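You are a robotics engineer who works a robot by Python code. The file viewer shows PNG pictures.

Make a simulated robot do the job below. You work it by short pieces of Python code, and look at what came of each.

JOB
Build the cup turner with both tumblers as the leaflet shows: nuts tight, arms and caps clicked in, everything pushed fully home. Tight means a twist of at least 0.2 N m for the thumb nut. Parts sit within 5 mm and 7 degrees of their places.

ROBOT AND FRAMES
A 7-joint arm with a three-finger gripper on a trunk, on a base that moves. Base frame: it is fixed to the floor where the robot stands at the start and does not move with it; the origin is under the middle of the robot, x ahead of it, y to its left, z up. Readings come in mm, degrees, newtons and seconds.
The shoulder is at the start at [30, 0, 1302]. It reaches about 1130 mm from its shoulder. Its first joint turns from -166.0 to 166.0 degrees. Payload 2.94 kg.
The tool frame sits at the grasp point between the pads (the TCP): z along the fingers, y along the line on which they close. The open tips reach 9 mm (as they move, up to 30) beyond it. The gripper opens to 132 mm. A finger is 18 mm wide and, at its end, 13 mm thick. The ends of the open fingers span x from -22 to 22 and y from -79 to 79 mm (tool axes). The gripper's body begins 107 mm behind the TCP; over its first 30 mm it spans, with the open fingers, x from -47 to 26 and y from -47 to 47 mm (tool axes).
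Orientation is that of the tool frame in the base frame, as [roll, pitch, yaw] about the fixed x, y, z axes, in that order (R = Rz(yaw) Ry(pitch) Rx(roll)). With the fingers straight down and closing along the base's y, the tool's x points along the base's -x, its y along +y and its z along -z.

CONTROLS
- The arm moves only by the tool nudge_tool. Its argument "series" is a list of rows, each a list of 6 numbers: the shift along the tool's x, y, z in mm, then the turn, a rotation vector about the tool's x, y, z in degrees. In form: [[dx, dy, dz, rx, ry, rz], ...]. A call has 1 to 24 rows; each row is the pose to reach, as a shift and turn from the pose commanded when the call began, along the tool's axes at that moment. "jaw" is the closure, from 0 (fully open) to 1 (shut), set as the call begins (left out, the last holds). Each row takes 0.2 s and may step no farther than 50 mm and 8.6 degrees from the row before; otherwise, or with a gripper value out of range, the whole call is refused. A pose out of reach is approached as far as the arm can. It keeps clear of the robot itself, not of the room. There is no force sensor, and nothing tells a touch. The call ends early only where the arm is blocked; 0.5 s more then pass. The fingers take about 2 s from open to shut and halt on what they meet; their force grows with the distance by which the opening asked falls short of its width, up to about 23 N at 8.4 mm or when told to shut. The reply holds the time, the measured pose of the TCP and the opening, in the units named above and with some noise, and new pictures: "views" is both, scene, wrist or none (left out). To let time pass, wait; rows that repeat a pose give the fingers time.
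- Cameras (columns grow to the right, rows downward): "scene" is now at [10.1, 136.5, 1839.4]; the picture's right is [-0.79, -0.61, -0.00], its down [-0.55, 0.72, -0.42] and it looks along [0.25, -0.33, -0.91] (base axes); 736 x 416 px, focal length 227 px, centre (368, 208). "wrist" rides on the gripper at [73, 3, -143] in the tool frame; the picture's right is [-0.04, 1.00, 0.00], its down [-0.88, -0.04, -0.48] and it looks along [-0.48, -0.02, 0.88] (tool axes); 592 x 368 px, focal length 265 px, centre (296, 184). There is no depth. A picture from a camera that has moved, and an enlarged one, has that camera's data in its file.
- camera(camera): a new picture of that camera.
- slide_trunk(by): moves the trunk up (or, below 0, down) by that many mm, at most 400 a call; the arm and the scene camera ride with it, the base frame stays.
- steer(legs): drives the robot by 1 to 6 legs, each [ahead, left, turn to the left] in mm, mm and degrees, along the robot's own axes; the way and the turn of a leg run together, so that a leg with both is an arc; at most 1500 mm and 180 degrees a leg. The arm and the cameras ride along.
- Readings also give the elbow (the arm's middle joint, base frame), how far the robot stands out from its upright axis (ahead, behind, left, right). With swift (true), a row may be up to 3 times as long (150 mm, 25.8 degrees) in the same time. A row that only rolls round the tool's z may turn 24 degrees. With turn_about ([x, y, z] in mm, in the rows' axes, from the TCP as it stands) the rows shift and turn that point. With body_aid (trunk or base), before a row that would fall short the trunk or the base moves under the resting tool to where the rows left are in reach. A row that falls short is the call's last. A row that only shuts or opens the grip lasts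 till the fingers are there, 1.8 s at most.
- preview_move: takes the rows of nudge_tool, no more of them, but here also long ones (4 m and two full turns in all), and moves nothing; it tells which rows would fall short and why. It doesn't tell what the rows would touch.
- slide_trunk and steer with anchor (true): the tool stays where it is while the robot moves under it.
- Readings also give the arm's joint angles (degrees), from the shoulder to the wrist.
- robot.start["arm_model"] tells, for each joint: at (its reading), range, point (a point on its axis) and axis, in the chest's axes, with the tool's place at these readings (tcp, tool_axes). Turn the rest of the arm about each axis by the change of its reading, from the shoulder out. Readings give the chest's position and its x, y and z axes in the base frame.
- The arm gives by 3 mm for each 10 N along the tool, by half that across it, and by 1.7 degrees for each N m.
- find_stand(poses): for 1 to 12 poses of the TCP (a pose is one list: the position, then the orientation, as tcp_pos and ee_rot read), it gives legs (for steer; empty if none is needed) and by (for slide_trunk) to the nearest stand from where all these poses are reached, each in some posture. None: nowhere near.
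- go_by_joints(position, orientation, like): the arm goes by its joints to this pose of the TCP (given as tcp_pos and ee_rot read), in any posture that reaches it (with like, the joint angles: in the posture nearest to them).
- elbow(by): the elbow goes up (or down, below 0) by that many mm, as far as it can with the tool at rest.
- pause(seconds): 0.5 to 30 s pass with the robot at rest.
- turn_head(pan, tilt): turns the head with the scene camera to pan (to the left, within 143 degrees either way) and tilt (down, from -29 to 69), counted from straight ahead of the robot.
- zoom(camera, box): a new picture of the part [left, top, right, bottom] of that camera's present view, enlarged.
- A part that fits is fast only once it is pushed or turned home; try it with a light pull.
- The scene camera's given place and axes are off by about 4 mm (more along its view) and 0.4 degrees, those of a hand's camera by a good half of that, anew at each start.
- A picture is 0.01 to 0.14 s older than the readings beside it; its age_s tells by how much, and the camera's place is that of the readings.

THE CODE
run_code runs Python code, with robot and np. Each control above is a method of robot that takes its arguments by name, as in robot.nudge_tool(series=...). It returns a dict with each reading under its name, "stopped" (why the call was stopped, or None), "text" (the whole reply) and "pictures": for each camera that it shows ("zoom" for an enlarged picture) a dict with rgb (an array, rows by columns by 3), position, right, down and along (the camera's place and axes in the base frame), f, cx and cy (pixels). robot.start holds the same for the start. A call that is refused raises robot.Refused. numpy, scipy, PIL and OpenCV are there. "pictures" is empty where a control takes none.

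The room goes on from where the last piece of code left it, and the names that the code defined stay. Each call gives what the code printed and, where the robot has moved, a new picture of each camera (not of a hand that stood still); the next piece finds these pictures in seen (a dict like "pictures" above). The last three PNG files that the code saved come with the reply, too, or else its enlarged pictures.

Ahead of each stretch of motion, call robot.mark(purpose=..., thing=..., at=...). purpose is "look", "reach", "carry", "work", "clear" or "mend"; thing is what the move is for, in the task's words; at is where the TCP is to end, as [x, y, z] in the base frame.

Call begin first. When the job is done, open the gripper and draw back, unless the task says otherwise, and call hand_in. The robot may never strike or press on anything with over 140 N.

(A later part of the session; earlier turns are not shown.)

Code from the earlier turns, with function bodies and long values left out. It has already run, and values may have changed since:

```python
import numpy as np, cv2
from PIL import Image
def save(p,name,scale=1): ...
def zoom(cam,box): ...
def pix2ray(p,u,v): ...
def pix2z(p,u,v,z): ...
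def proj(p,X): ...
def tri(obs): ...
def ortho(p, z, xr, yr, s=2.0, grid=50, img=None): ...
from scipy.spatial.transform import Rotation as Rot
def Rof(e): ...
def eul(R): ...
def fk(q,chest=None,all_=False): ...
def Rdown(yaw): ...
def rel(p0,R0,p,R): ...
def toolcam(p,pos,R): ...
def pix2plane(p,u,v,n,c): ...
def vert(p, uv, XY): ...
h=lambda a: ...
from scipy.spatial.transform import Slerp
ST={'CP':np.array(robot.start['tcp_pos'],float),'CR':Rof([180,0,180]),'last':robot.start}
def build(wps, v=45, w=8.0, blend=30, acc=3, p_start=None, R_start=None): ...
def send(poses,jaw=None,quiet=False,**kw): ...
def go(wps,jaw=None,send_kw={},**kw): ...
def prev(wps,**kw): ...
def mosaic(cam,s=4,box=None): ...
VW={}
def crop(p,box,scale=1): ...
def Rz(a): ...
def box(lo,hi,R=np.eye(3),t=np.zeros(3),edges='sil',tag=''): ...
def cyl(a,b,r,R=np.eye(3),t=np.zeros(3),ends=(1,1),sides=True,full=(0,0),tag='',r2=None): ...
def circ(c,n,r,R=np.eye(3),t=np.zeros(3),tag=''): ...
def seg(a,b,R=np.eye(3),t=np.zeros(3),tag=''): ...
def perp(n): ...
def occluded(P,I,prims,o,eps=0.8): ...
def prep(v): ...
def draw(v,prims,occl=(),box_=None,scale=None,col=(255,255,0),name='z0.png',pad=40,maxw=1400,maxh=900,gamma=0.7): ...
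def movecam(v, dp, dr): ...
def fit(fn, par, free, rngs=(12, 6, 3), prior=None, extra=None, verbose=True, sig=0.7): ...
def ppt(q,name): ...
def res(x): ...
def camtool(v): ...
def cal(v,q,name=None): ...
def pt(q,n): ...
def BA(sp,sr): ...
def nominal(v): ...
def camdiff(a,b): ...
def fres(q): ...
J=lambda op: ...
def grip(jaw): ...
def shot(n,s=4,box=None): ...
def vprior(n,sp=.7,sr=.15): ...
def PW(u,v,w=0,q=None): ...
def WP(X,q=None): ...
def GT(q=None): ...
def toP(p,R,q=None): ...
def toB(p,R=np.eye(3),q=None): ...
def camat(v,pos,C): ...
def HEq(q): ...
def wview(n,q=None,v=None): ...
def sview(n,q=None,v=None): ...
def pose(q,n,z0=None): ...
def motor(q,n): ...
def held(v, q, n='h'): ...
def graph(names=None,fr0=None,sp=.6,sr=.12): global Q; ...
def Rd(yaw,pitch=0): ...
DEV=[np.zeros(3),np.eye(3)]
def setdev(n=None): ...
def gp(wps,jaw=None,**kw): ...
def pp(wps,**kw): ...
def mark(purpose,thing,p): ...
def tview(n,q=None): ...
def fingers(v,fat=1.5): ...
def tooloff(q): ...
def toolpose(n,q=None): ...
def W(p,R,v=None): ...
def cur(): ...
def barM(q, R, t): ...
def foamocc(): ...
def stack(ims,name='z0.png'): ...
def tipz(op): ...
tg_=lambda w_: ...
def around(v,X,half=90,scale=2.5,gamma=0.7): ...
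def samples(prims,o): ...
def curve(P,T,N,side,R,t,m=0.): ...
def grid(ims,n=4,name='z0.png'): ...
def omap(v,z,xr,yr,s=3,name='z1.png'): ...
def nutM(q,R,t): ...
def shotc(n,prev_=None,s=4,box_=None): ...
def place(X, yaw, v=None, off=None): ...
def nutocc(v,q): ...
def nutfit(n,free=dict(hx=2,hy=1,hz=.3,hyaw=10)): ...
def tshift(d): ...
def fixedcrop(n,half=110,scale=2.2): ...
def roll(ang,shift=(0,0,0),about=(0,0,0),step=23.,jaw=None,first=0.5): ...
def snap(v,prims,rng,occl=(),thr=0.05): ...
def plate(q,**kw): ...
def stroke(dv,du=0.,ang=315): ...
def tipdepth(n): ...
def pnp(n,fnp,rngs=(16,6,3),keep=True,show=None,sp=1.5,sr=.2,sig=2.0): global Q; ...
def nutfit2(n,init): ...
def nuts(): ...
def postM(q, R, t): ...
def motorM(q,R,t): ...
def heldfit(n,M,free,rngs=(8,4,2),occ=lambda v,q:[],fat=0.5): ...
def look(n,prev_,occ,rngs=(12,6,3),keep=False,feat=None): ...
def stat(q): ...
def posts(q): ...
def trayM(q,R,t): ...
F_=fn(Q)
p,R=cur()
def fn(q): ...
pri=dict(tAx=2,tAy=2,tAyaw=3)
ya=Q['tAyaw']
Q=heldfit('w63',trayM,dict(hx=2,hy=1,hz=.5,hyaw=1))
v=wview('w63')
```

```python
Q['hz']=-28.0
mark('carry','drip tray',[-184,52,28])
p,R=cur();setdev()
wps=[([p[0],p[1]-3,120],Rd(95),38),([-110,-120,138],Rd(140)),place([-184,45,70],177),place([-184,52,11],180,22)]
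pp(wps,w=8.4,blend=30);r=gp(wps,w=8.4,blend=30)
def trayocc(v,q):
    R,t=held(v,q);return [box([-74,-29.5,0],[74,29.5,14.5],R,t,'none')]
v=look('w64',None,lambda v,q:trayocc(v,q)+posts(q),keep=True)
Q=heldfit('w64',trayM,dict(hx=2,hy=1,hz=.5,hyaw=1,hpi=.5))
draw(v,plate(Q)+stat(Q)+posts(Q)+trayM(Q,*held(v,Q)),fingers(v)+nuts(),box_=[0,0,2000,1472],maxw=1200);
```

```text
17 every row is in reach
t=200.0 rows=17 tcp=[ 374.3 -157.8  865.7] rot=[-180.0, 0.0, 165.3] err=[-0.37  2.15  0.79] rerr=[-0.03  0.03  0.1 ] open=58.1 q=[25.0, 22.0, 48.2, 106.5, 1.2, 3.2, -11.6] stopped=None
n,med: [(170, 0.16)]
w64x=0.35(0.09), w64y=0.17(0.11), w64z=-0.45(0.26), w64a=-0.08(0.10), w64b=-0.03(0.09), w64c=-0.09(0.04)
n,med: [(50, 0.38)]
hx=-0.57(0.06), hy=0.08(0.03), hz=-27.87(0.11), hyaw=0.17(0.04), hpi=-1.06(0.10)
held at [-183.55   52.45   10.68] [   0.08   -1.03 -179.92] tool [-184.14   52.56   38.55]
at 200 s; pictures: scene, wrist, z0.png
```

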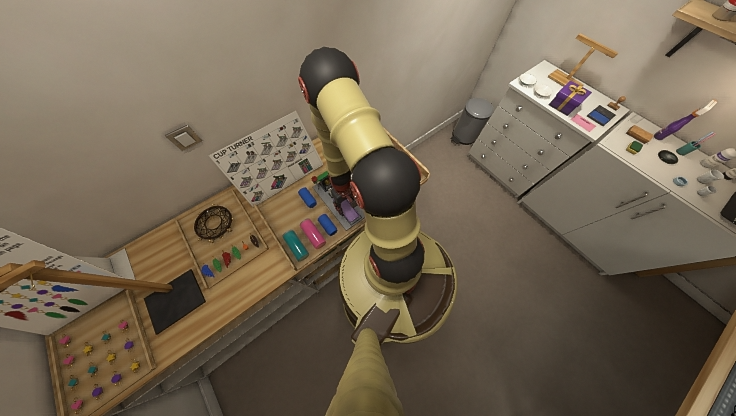

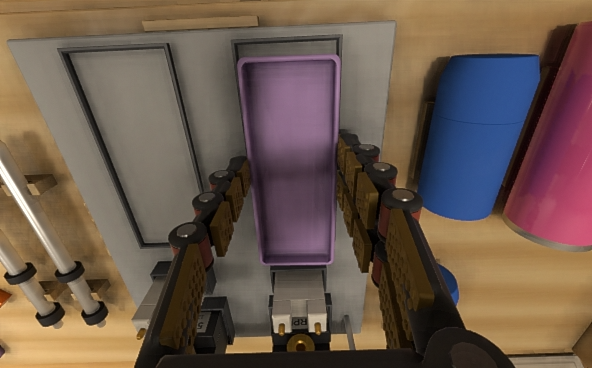

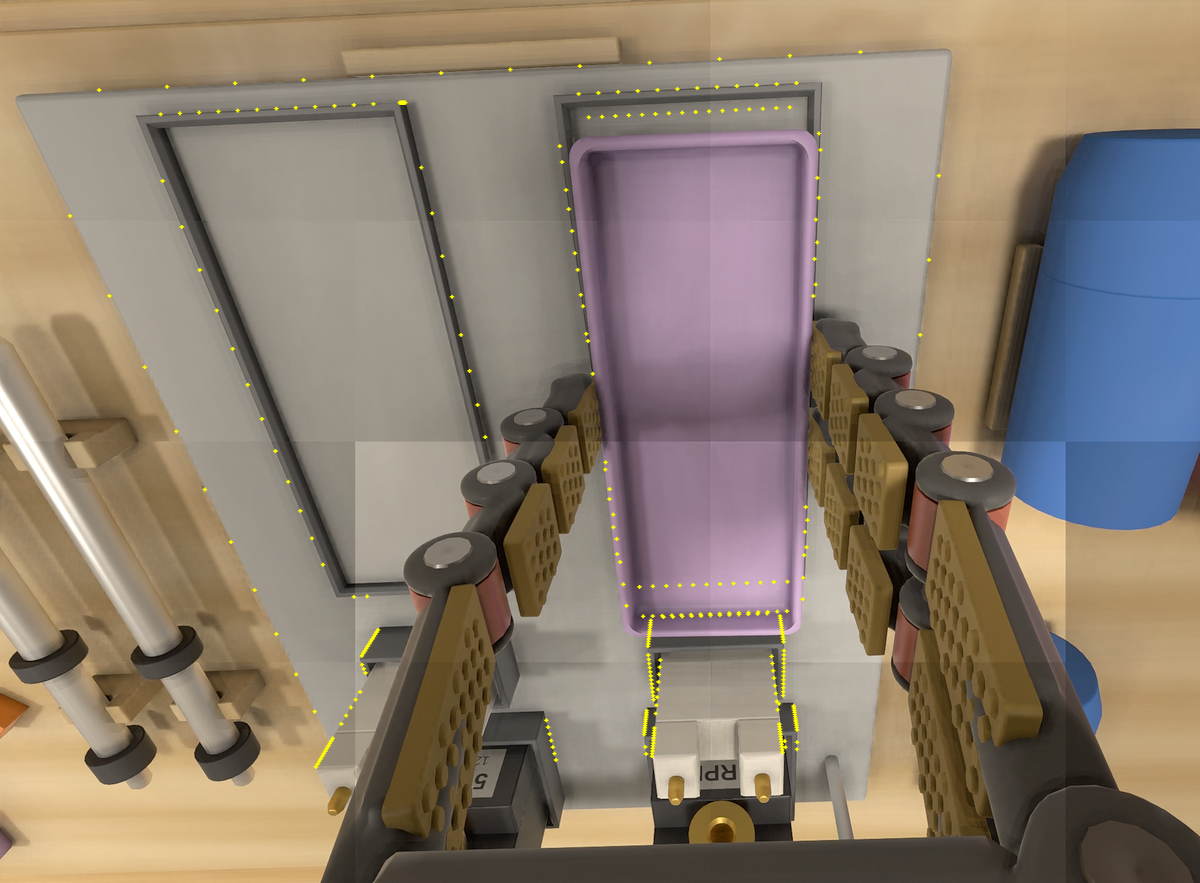

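```python
Q.update(hx=-7,hpi=0,hz=-28)
Q=heldfit('w64',trayM,dict(hx=5,hy=1,hz=1,hyaw=1,hpi=3),rngs=(24,12,5,2))
v=wview('w64');a_=draw(v,trayM(Q,*held(v,Q)),fingers(v),pad=60,maxh=700,name=None)
Z=zoom('scene',[310,150,430,230])
grid([a_['drawn'],np.array(Z['rgb'])])
```

```text
n,med: [(57, 0.34)]
hx=-8.21(0.03), hy=0.36(0.03), hz=-28.03(0.11), hyaw=-0.87(0.04), hpi=1.34(0.10)
held at [-175.91   52.15   10.53] [  0.07   1.37 179.05] tool [-184.14   52.56   38.55]
at 200 s; pictures: z0.png
```

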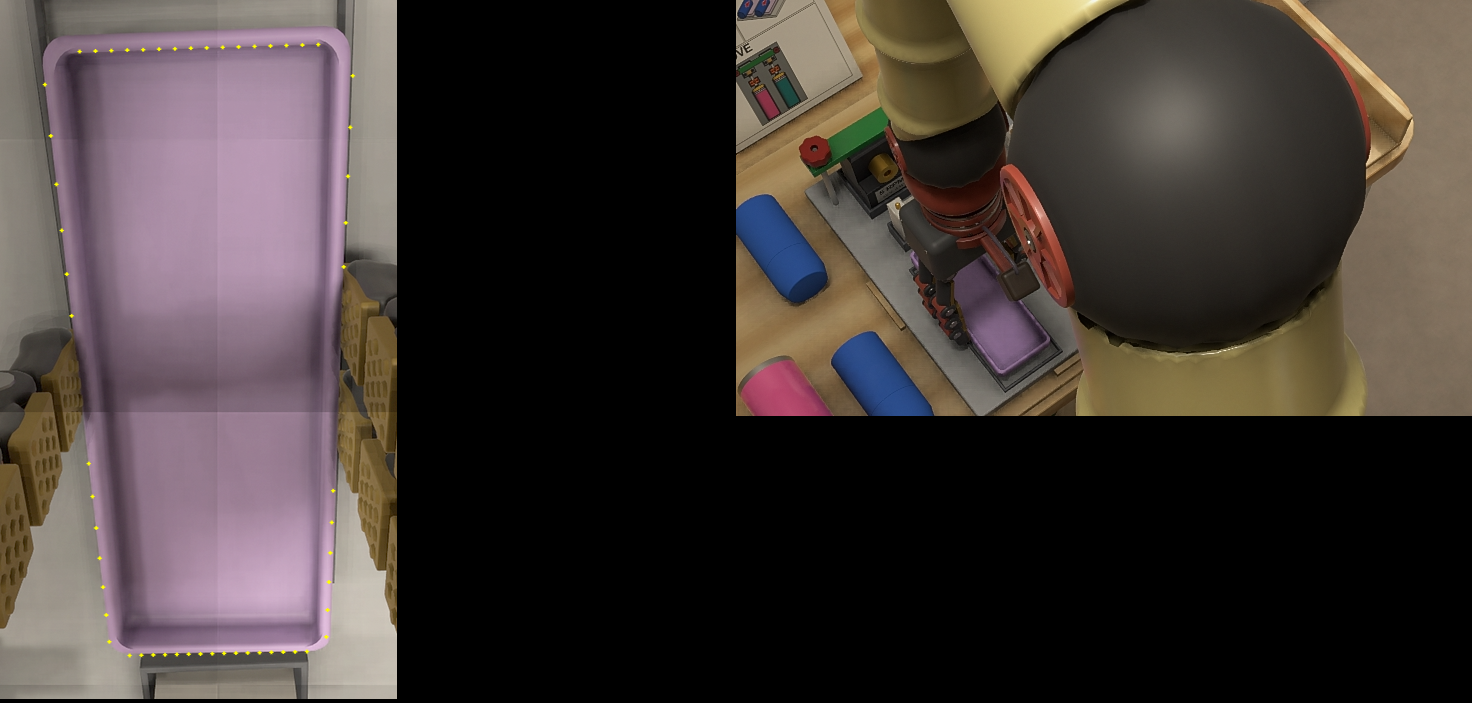

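```python
Q.update(hx=-4.5,hpi=3,hz=-28,hyaw=-.3,hy=.3)
Q=heldfit('w64',trayM,dict(hx=5,hy=1,hz=1,hyaw=1,hpi=3,hro=.5),rngs=(8,4,2))
v=wview('w64');a_=draw(v,trayM(Q,*held(v,Q)),fingers(v),pad=60,maxh=800,name=None)
Z=zoom('scene',[315,185,365,228])
grid([a_['drawn'],np.array(Image.fromarray(np.array(Z['rgb'])[:,100:640]).resize((1000,770)))])
```

```text
n,med: [(60, 0.12)]
hx=-5.48(0.03), hy=0.06(0.04), hz=-27.21(0.10), hyaw=-0.53(0.03), hpi=3.26(0.08), hro=-0.78(0.19)
held at [-178.64   52.46   11.34] [ -0.7    3.3  179.39] tool [-184.14   52.56   38.55]
at 200 s; pictures: z0.png
```

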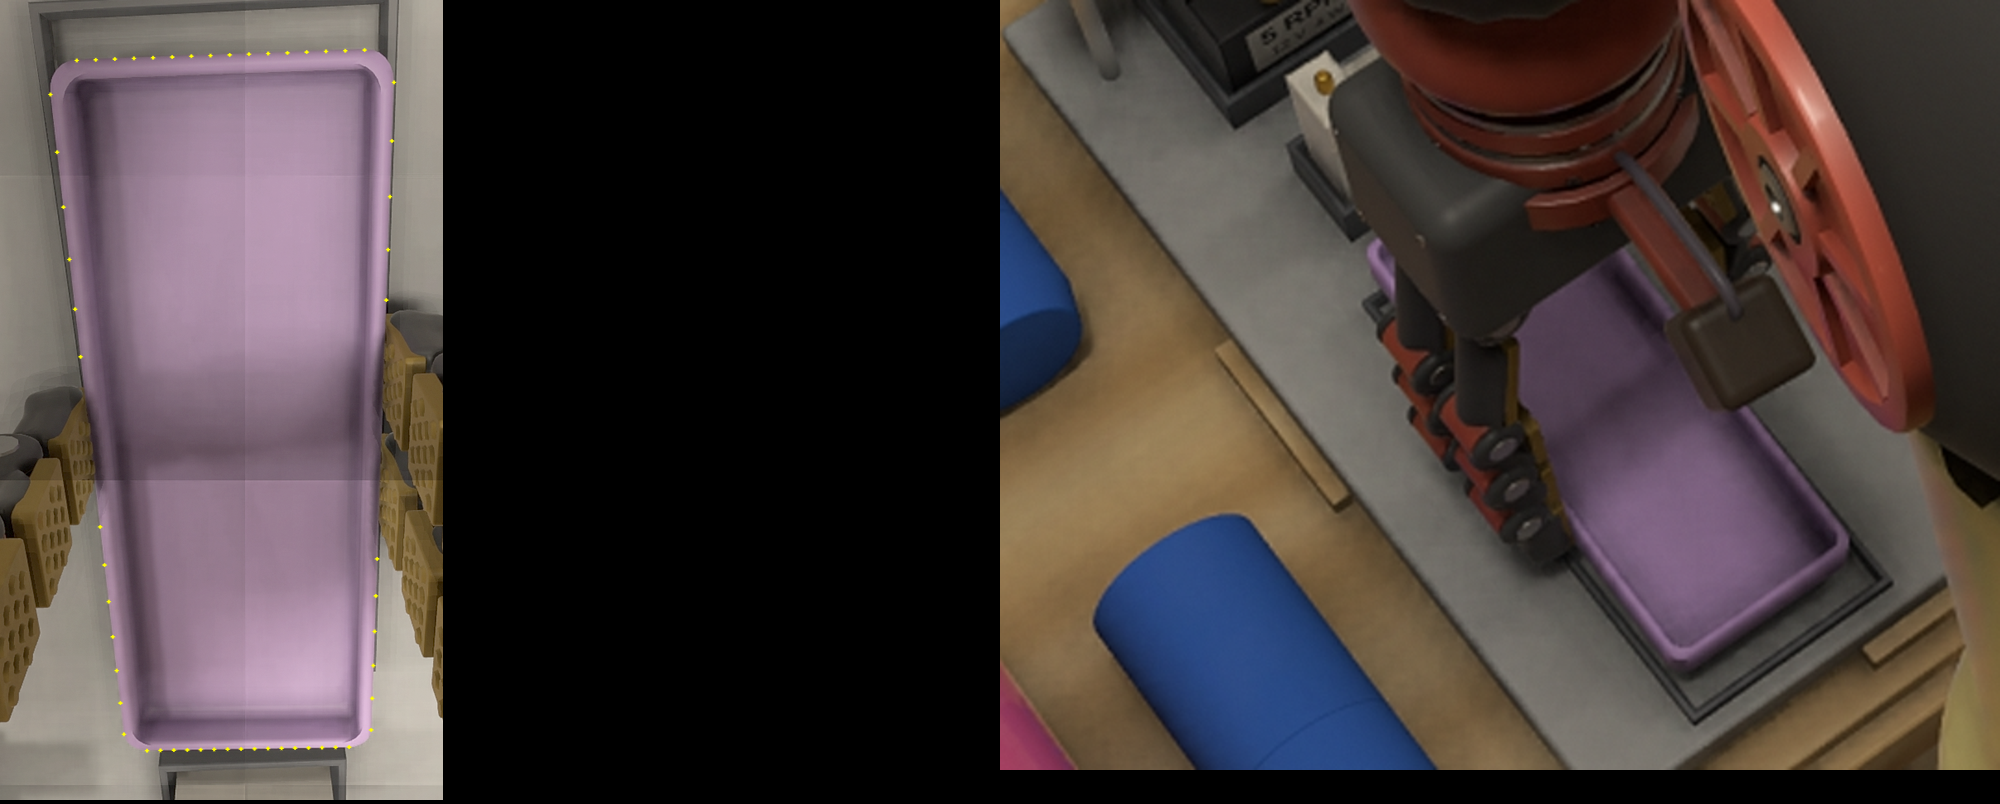

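```python
FZ=np.diag([1.,-1,-1])
def placeT(X,Rp,v=None):
    Rh,th=pose(Q,'h',0);F=Rp@Rh.T;p=np.array(X,float)-F@th;R=F@FZ
    return (p,R) if v is None else (p,R,v)
Q['hro']=-0.4
setdev('w64')
r=gp([placeT([-184,52,7.5],Rz(180),3),placeT([-184,52,0],Rz(180),4)],blend=0)
v=look('w65','w64',lambda v,q:trayocc(v,q)+posts(q))
q=heldfit('w65',trayM,dict(hx=2,hy=1,hz=1,hyaw=1,hpi=2,hro=.5),rngs=(8,4,2))
draw(v,plate(Q)+trayM(q,*held(v,q)),fingers(v)+nuts(),box_=[500,0,1800,1300],maxh=800);
```

```text
t=201.2 rows=5 tcp=[ 369.1 -159.5  857.2] rot=[180.0, -2.9, 165.7] err=[-1.82 -0.18  3.4 ] rerr=[ 0.16 -0.43 -0.11] open=58.1 q=[24.8, 23.8, 48.2, 104.3, -5.5, 6.4, -5.0] stopped=None
n,med: [(173, 0.25)]
w65x=0.34(0.08), w65y=-0.74(0.08), w65z=1.65(0.20), w65a=0.12(0.08), w65b=-0.30(0.10), w65c=-0.24(0.03)
n,med: [(61, 0.2)]
hx=-5.38(0.03), hy=0.05(0.04), hz=-27.20(0.10), hyaw=-0.52(0.03), hpi=3.21(0.09), hro=-0.72(0.20)
held at [-183.98   51.18    2.15] [ -0.51   0.22 179.85] tool [-187.93   51.29   29.59]
at 201 s; pictures: scene, wrist, z0.png
```

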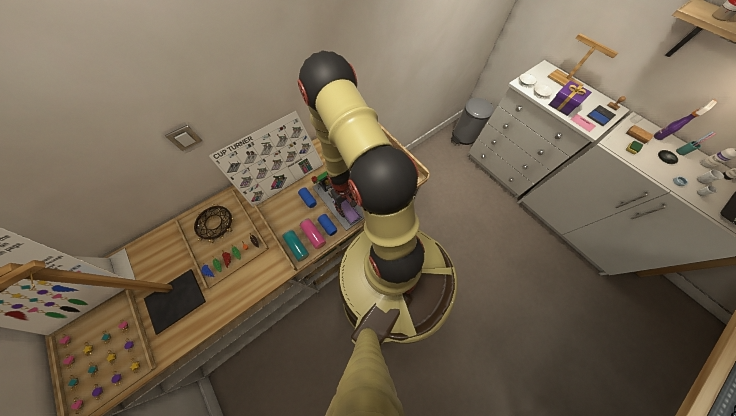

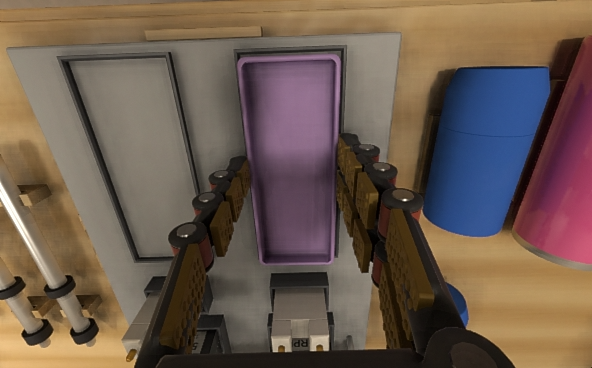

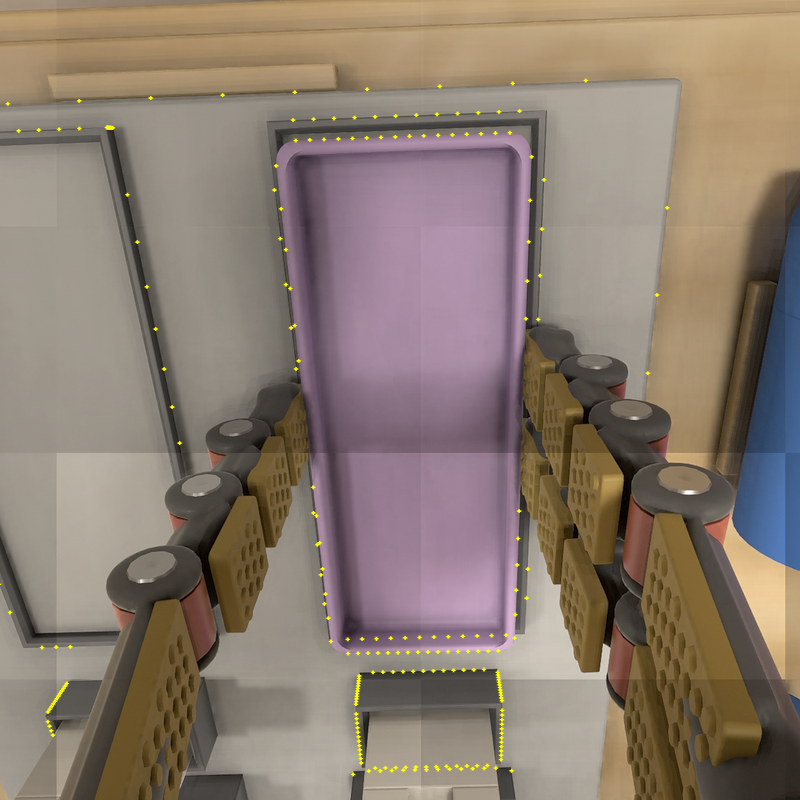

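```python
DEV[0]=np.array([0.34,-0.74,-0.3])
r=gp([placeT([-184,52.1,3.5],Rz(180.1),3),placeT([-184,52.1,-0.3],Rz(180.1),2)],blend=0,acc=0)
v=look('w66','w64',lambda v,q:trayocc(v,q)+posts(q))
q=heldfit('w66',trayM,dict(hx=2,hy=1,hz=1,hyaw=1,hpi=2,hro=.5),rngs=(8,4,2))
a_=draw(v,plate(Q)+trayM(q,*held(v,q)),fingers(v)+nuts(),box_=[850,100,1500,1150],maxh=700,name=None)
Z=zoom('scene',[330,200,365,226])
grid([a_['drawn'],np.array(Z['rgb'])])
```

```text
t=202.6 rows=4 tcp=[ 368.5 -158.5  857.6] rot=[-179.9, -3.0, 165.9] err=[-2.69 -0.15  4.25] rerr=[ 0.09 -0.31 -0.  ] open=58.1 q=[24.7, 25.1, 46.2, 105.5, -5.8, 6.0, -4.7] stopped=None
n,med: [(179, 0.21)]
w66x=0.52(0.08), w66y=-0.37(0.08), w66z=2.35(0.19), w66a=0.13(0.08), w66b=-0.28(0.09), w66c=-0.21(0.03)
n,med: [(61, 0.16)]
hx=-5.40(0.03), hy=0.06(0.04), hz=-27.27(0.10), hyaw=-0.51(0.03), hpi=3.25(0.09), hro=-0.77(0.20)
held at [-183.79   52.55    2.32] [ -0.57   0.23 179.99] tool [-187.75   52.66   29.84]
at 203 s; pictures: scene, wrist, z0.png
```

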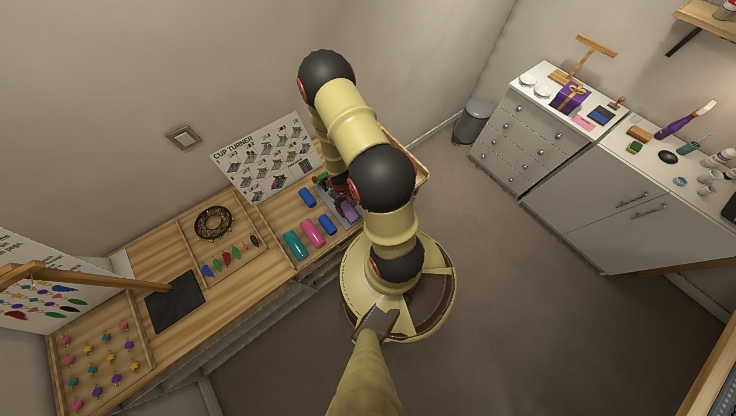

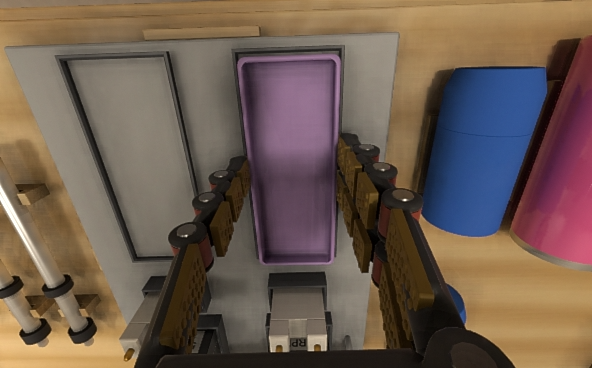

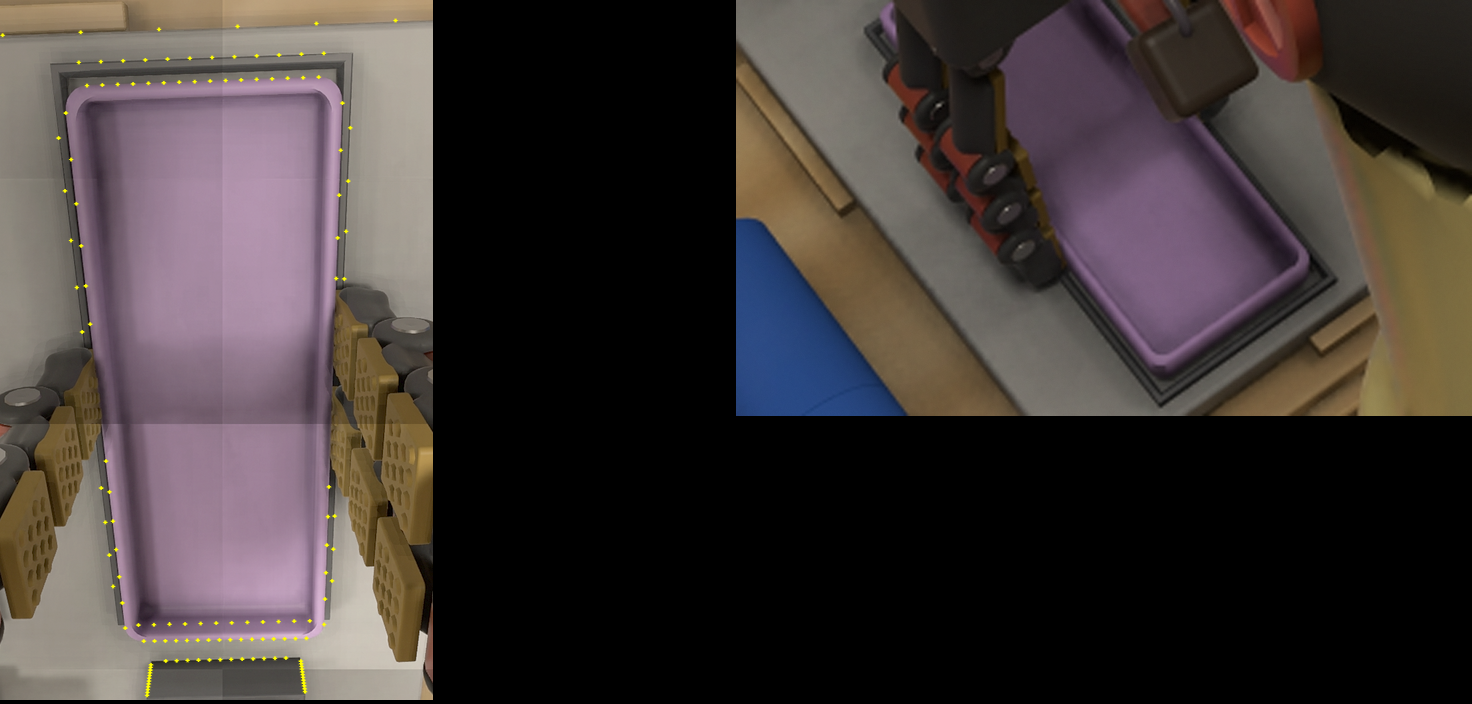

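```python
mark('clear','drip tray',[-184,52,90])
r=grip(J(68))
Q.update(tLx=-183.8,tLy=52.4,tLz=0.,tLyaw=180,tLpi=0.,tLro=0.)
def tocc(q): return [box([-74,-29.5,0],[74,29.5,14.5],*pose(q,n),'none') for n in ('tL','tR') if n+'x' in q]
v=look('w67','w66',lambda v,q:tocc(q)+posts(q))
def fn(q):
    v=wview('w67',q);return [(v,trayM(q,*pose(q,'tL')),fingers(v))]
pri=dict(tLx=2,tLy=2,tLyaw=2,tLz=2,tLpi=1,tLro=.5);Q=fit(fn,Q,list(pri),rngs=(8,4,2),prior=pri)
a_=draw(v,plate(Q)+trayM(Q,*pose(Q,'tL')),fingers(v)+nuts(),box_=[850,100,1500,1150],maxh=700,name=None)
Z=zoom('scene',[330,200,365,226])
grid([a_['drawn'],np.array(Z['rgb'])])
```

```text
t=203.6 rows=1 tcp=[ 369.2 -158.5  854.5] rot=[-179.7, -3.4, 165.9] err=[-1.99 -0.15  1.15] rerr=[-0.01  0.12  0.01] open=68.1 q=[24.5, 25.0, 46.9, 104.9, -7.5, 6.3, -2.9] stopped=None
n,med: [(158, 0.18)]
w67x=-0.02(0.08), w67y=-0.68(0.07), w67z=0.22(0.17), w67a=-0.02(0.08), w67b=-0.06(0.09), w67c=-0.21(0.03)
n,med: [(64, 0.2)]
tLx=-183.90(0.03), tLy=52.19(0.04), tLyaw=180.09(0.03), tLz=0.54(0.10), tLpi=-0.12(0.08), tLro=0.32(0.18)
at 204 s; pictures: scene, wrist, z0.png
```

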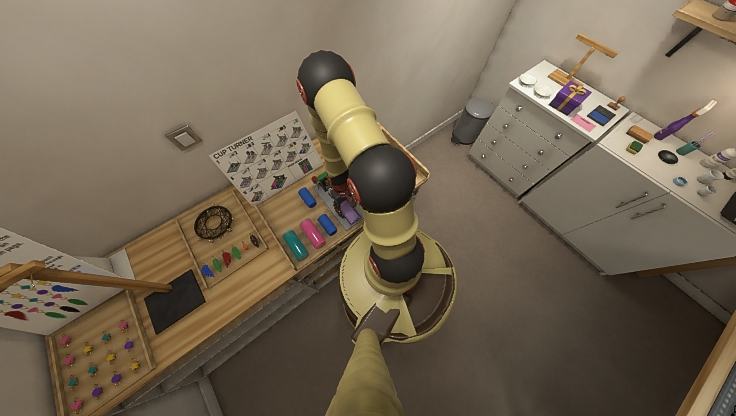

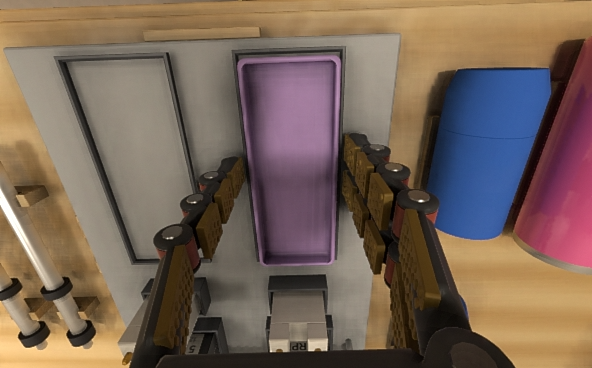

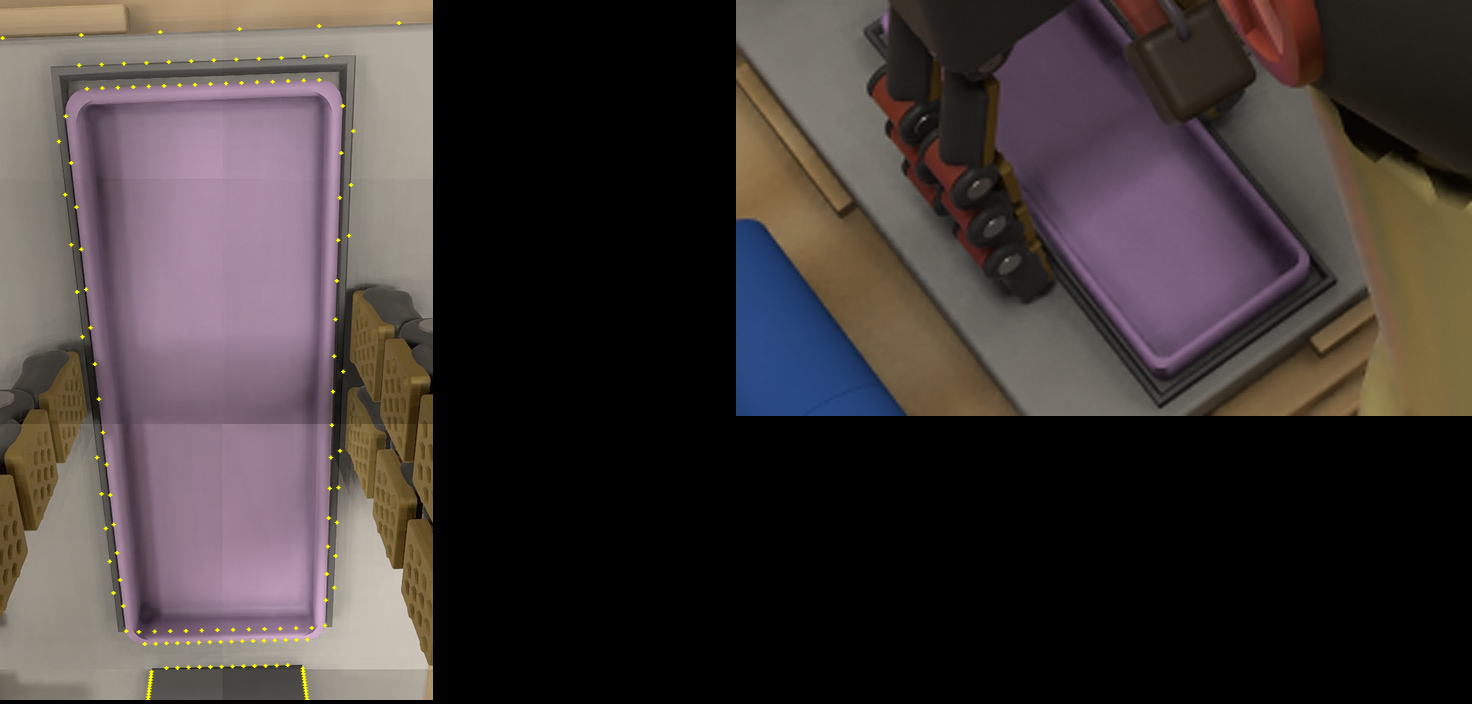

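```python
def sdf(pr,P):
    if pr['k']=='box':
        L=(P-pr['t'])@pr['R'];d=np.abs(L-(pr['lo']+pr['hi'])/2)-(pr['hi']-pr['lo'])/2
        return np.linalg.norm(np.maximum(d,0),axis=1)+np.minimum(d.max(1),0)
    a,b=pr['a'],pr['b'];h_=np.linalg.norm(b-a);n=(b-a)/h_;s=(P-a)@n;rr=np.linalg.norm(P-a-s[:,None]*n,axis=1)
    d=np.stack([rr-pr['r'],np.abs(s-h_/2)-h_/2],1);return np.linalg.norm(np.maximum(d,0),axis=1)+np.minimum(d.max(1),0)
def cloud(prs,step=4):
    out=[]
    for pr in prs:
        if pr['k']=='box':
            g=[np.linspace(l,h_,max(2,int((h_-l)/step)+1)) for l,h_ in zip(pr['lo'],pr['hi'])];M=np.stack(np.meshgrid(*g,indexing='ij'),-1).reshape(-1,3)
            M=M[((M==pr['lo'])|(M==pr['hi'])).any(1)];out.append(M@pr['R'].T+pr['t'])
        elif pr['k']=='cyl':
            a,b=pr['a'],pr['b'];e1,e2=perp(b-a);th=np.linspace(0,2*np.pi,max(8,int(6.3*pr['r']/step)),endpoint=False);s=np.linspace(0,1,max(2,int(np.linalg.norm(b-a)/step)+1))
            out.append((a+s[:,None,None]*(b-a)+pr['r']*(np.cos(th)[:,None]*e1+np.sin(th)[:,None]*e2)).reshape(-1,3))
    return np.vstack(out)
def handcloud(op):
    h_=op/2;z=tipz(op);L=[]
    for x0,sg in ((0,-1),(13,1),(-13,1)):
        ys=sorted([sg*h_,sg*(h_+13)]);L.append(box([x0-9,ys[0],z-84],[x0+9,ys[1],z+2.5]))
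        for dz,rr in ((-30,8.5),(-56,9),(-82,10)): L.append(cyl([x0-10,sg*(h_+12.3),z+dz],[x0+10,sg*(h_+12.3),z+dz],rr))
        L.append(cyl([x0,sg*(h_+11),z-82],[x0,sg*31,-118],11))
    return np.vstack([cloud(L,4),cloud([box([-47,-47,-200],[26,47,-107]),box([50,-22,-185],[100,25,-135])],10)])
OB={'floor':[box([-400,-460,-60],[300,900,-13.9])],'wallR':[box([-283,-402,-14],[97,-393,28])],'wallL':[box([-283,391,-14],[97,400,28])],
'slab':[box([-269,-118,-14],[32,118,0])],'pockets':plate(Q,studs=True,slab=False),'motors':[p_ for p_ in stat(Q) if p_['k']!='circ'],'nuts':nuts(),'posts':[p_ for p_ in posts(Q) if p_['k']!='circ'],
'leaflet':[box([0,-8,0],[5,414,310],Rof([0,28,0]),[118,0,-16])],
'trayL':tocc(Q),'trayB':[box([-74,-29,0],[74,29,14],*pose(Q,'tB'))],
'arm1':[cyl([-203,-154,4],[3,-154,4],10)],'arm2':[cyl([-203,-199,4],[3,-199,4],10)],'disc1':[cyl([-141,-259,15],[-125,-259,15],30)],'disc2':[cyl([-141,-345,15],[-125,-345,15],30)],
'cap1':[cyl([-46,-274,-14],[-46,-274,8],23)],'cap2':[cyl([-249,-240,-14],[-249,-240,8],23)],
'foam1':[cyl([-70,165,14],[42,165,14],28)],'foam2':[cyl([-250,165,14],[-138,165,14],28)],'pink':[cyl([-275,250,18],[-122,250,18],32)],'teal':[cyl([-275,335,18],[-122,335,18],32)]}
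def clear(wps,op=None,heldprims=None,skip=(),**kw):
    ps=[toP(ST['CP'],ST['CR'])]+[toP(*a) for a in build([W(*a) for a in wps],**kw)]
    C={'hand':handcloud(ST['last']['opening'] if op is None else op)}
    if heldprims is not None:
        Rh,th=pose(Q,'h',0);C['part']=(cloud(heldprims,3)@Rh.T+th)@FZ
    best={}
    for i in range(len(ps)-1):
        m=max(2,int(np.linalg.norm(ps[i+1][0]-ps[i][0])/5)+int(np.degrees(Rot.from_matrix(ps[i][1].T@ps[i+1][1]).magnitude())/2)+1);sl=Slerp([0,1],Rot.from_matrix([ps[i][1],ps[i+1][1]]))
        for s in np.linspace(0,1,m+1)[1:]:
            p=ps[i][0]*(1-s)+ps[i+1][0]*s;R=sl(s).as_matrix()
            for cn,cl in C.items():
                P=cl@R.T+p
                for n,prs in OB.items():
                    if n in skip: continue
                    d=min(sdf(pr,P).min() for pr in prs)
                    if d<best.get((cn,n),(12,))[0]: best[(cn,n)]=(round(float(d),1),round(i+float(s),1))
    print('rows',len(ps)-1,'near:',best);return best
setdev();p,R=cur()
pv=Q['tBy']+27.4
wps=[([p[0],p[1],105],Rd(180),30),([-40,pv+45,105],Rd(180)),([Q['tBx'],pv,60],Rd(180),28)]
clear(wps,blend=25);pp(wps,blend=25)
mark('reach','second drip tray',[Q['tBx'],pv,14.6])
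r=gp(wps,blend=25)
shot('w68')
def fn(q):
    v=wview('w68',q);return [(v,trayM(q,*pose(q,'tB')),fingers(v))]
pri=dict(tBx=2,tBy=2,tByaw=3);Q=fit(fn,Q,list(pri),rngs=(12,5,2),prior=pri)
draw(*fn(Q)[0],pad=200,maxh=700);
```

```text
rows 15 near: {('hand', 'slab'): (7.2, 0.3), ('hand', 'pockets'): (3.7, 0.3), ('hand', 'trayL'): (4.3, 0.3)}
15 every row is in reach
t=207.1 rows=15 tcp=[ 450.2 -562.8  887.3] rot=[180.0, 0.0, 165.4] err=[-2.31  0.49  1.55] rerr=[-0.03  0.03  0.2 ] open=68.1 q=[53.3, 52.2, 23.8, 64.8, 0.1, 39.1, -38.8] stopped=None
n,med: [(47, 0.57)]
tBx=-6.11(0.03), tBy=-343.61(0.04), tByaw=-0.06(0.05)
at 207 s; pictures: scene, wrist, z0.png
```

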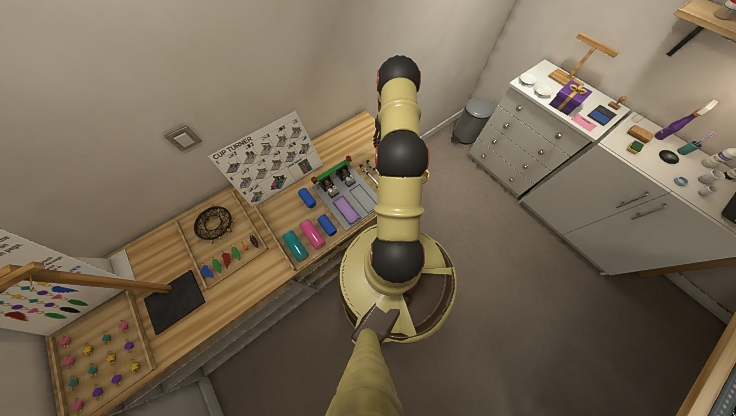

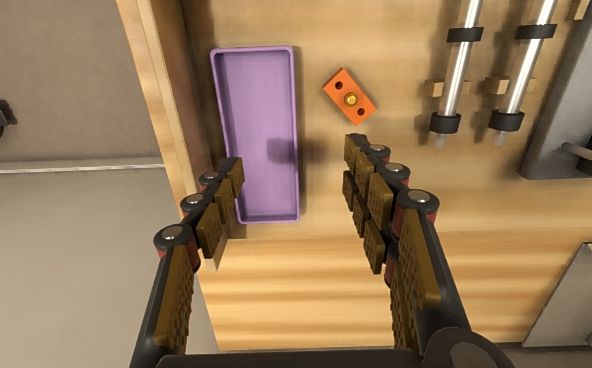

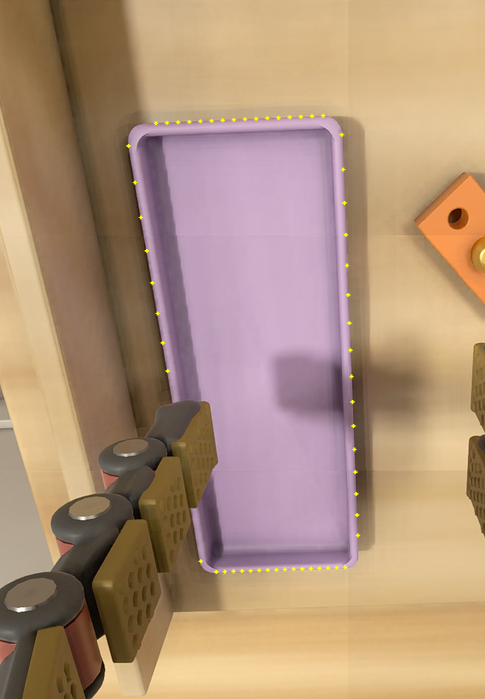

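```python
setdev('w68');pv=Q['tBy']+27.5
r=gp([([Q['tBx'],pv,32],Rd(180),3.6),([Q['tBx'],pv,14.6],Rd(180),8)],jaw=J(14))
r=grip(1.0)
shotc('w69','w68')
Q.update(hx=0,hy=27.5,hz=-28.5,hyaw=0,hro=0,hpi=0)
Q=heldfit('w69',trayM,dict(hx=2,hy=1,hz=.5,hyaw=1,hro=1,hpi=1))
v=wview('w69');draw(v,trayM(Q,*held(v,Q)),fingers(v),pad=150,maxh=700);
```

```text
t=209.8 rows=11 tcp=[ 452.  -561.8  841.7] rot=[-179.9, 0.0, 165.4] err=[-0.99 -0.02  1.35] rerr=[-0.12  0.05  0.2 ] open=13.4 q=[53.2, 56.8, 24.2, 61.9, 0.0, 36.9, -38.6] stopped=None
t=210.7 rows=1 tcp=[ 451.8 -561.1  841.5] rot=[180.0, -0.1, 165.4] err=[-1.19  0.68  1.15] rerr=[-0.    0.12  0.2 ] open=3.0 q=[53.2, 56.7, 24.2, 62.0, -0.1, 37.0, -38.5] stopped=None
n,med: [(39, 0.08)]
hx=0.38(0.02), hy=27.81(0.08), hz=-28.44(0.14), hyaw=-0.25(0.08), hro=2.10(0.48), hpi=-0.05(0.22)
held at [  -6.49 -343.91  -13.84] [  2.1   -0.05 179.75] tool [  -6.11 -316.11   14.6 ]
at 211 s; pictures: scene, wrist, z0.png
```

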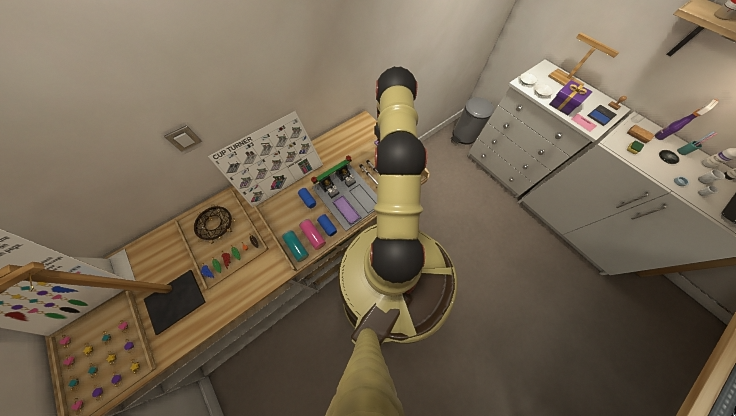

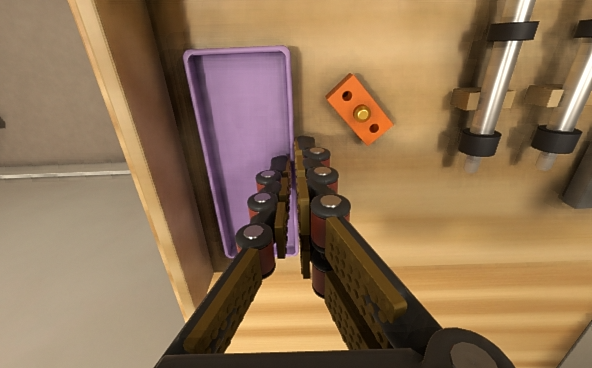

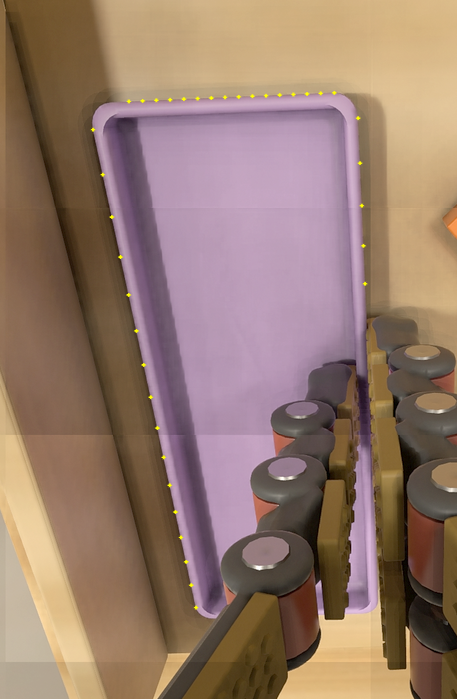

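```python
Q.update(hro=0.5,hpi=0)
mark('carry','second drip tray',[-184,-24.5,29])
p,R=cur();setdev();OB.pop('trayB')
TB=[box([-74,-29,0],[74,29,14])]
wps=[([p[0],p[1],100],R,28),placeT([-184,-180,72],Rz(180)),placeT([-184,-56,55],Rz(180)),placeT([-184,-52,12],Rz(180),20)]
b_=clear(wps,heldprims=TB,blend=30);assert all(d>3 or i<1.5 for d,i in b_.values())
r=gp(wps,blend=30)
v=look('w70',None,lambda v,q:trayocc(v,q)+posts(q)+tocc(q),keep=True)
Q=heldfit('w70',trayM,dict(hx=2,hy=1,hz=1,hyaw=1,hpi=1,hro=2))
draw(v,plate(Q)+trayM(Q,*held(v,Q)),fingers(v)+nuts()+tocc(Q),box_=[300,0,2000,1472],maxh=800);
```

```text
rows 15 near: {('hand', 'floor'): (9.6, 0.3), ('hand', 'cap1'): (10.7, 0.3), ('part', 'floor'): (4.3, 0.3), ('part', 'slab'): (12.0, 15.0), ('part', 'pockets'): (8.0, 15.0)}
t=214.1 rows=15 tcp=[ 353.5 -234.1  867.8] rot=[179.7, -0.1, 165.3] err=[-2.26  0.32  1.27] rerr=[-0.2   0.18 -0.15] open=3.0 q=[36.3, 23.2, 46.7, 104.3, 4.8, 5.7, -26.5] stopped=None
n,med: [(102, 0.21)]
w70x=-0.20(0.09), w70y=-0.79(0.13), w70z=0.43(0.18), w70a=0.08(0.09), w70b=0.02(0.10), w70c=-0.26(0.04)
n,med: [(39, 0.27)]
hx=0.29(0.03), hy=27.46(0.06), hz=-28.07(0.29), hyaw=-0.08(0.08), hpi=0.44(0.23), hro=-0.27(1.14)
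held at [-184.25  -52.41   12.76] [ -0.85   0.42 179.89] tool [-183.95  -25.24   41.11]
at 214 s; pictures: scene, wrist, z0.png
```

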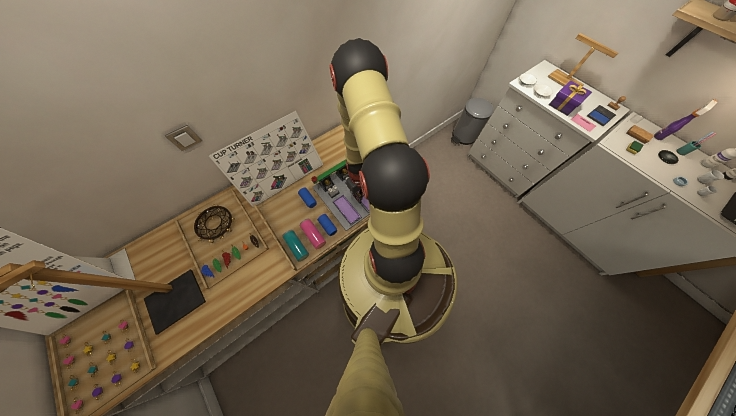

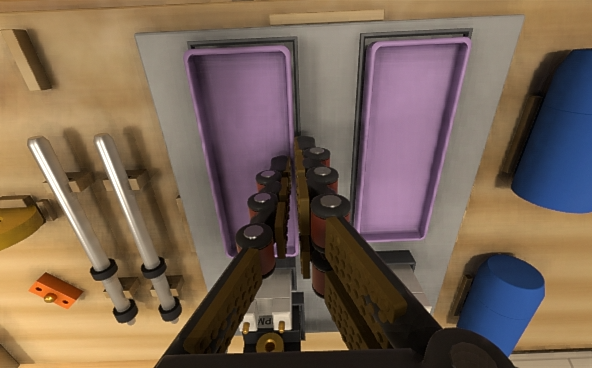

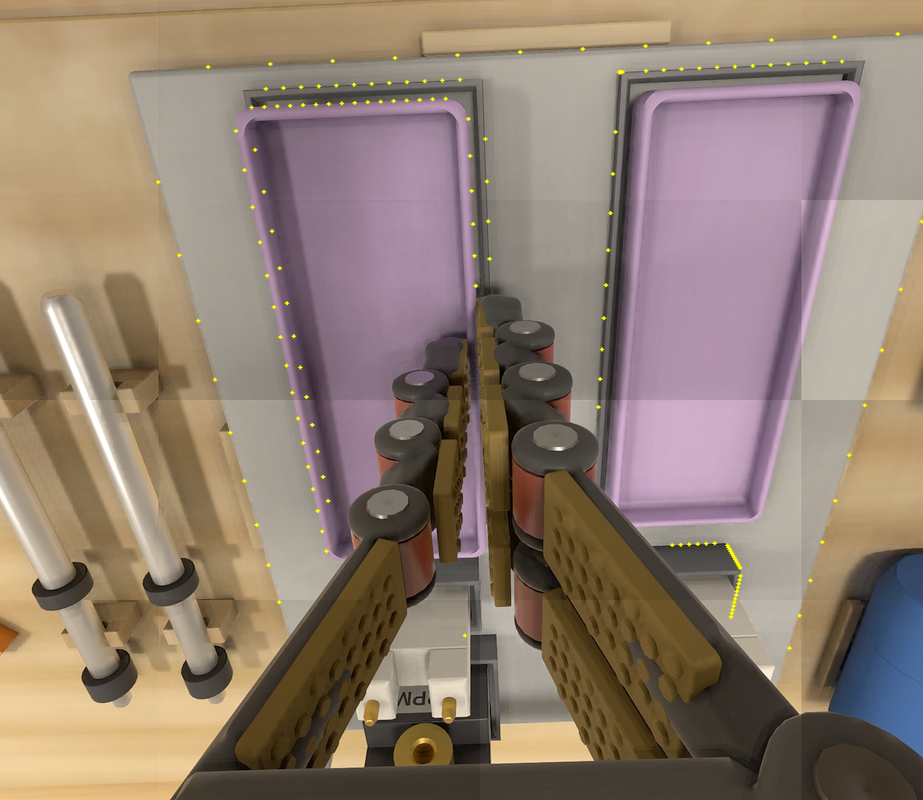

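```python
Q.update(hro=0.,hpi=0.2,hz=-28.3)
setdev('w70')
r=gp([placeT([-184,-52,6],Rz(180),4),placeT([-184,-52,0.3],Rz(180),3)],blend=0)
mark('clear','second drip tray',[-184,-24.5,90])
r=grip(J(13))
Q.update(tRx=-184,tRy=-52,tRz=0.5,tRyaw=180,tRpi=0.,tRro=0.)
v=look('w71','w70',lambda v,q:tocc(q)+posts(q))
def fn(q):
    v=wview('w71',q);return [(v,trayM(q,*pose(q,'tR')),fingers(v))]
pri=dict(tRx=2,tRy=2,tRyaw=2,tRz=2,tRpi=1,tRro=.5);Q=fit(fn,Q,list(pri),rngs=(8,4,2),prior=pri)
a_=draw(v,plate(Q)+trayM(Q,*pose(Q,'tR')),fingers(v)+nuts()+tocc(Q)[:1],box_=[600,100,2000,1150],maxh=600)
c=crop(VW['w63'],[0,200,800,760],1.7);Image.fromarray((255*(c['rgb']/255.)**.7).astype(np.uint8)).save('z1.png')
```

```text
t=215.5 rows=5 tcp=[ 354.9 -232.8  854.7] rot=[179.8, -0.4, 165.3] err=[-1.33  1.02  0.67] rerr=[ 0.3   0.17 -0.25] open=3.0 q=[35.8, 25.8, 46.0, 103.7, -0.1, 4.7, -21.0] stopped=None
t=216.5 rows=1 tcp=[ 354.3 -234.7  855.5] rot=[-179.8, -0.1, 165.3] err=[-1.93 -0.88  1.47] rerr=[-0.16 -0.02 -0.25] open=12.6 q=[35.8, 26.8, 44.3, 105.1, -2.4, 3.6, -18.7] stopped=None
n,med: [(130, 0.26)]
w71x=0.47(0.07), w71y=-1.14(0.10), w71z=-0.09(0.16), w71a=0.03(0.08), w71b=-0.07(0.09), w71c=-0.34(0.03)
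n,med: [(45, 0.14)]
tRx=-183.65(0.02), tRy=-51.32(0.03), tRyaw=179.88(0.04), tRz=2.04(0.14), tRpi=-1.55(0.13), tRro=-0.09(0.46)
at 216 s; pictures: scene, wrist, z0.png, z1.png
```

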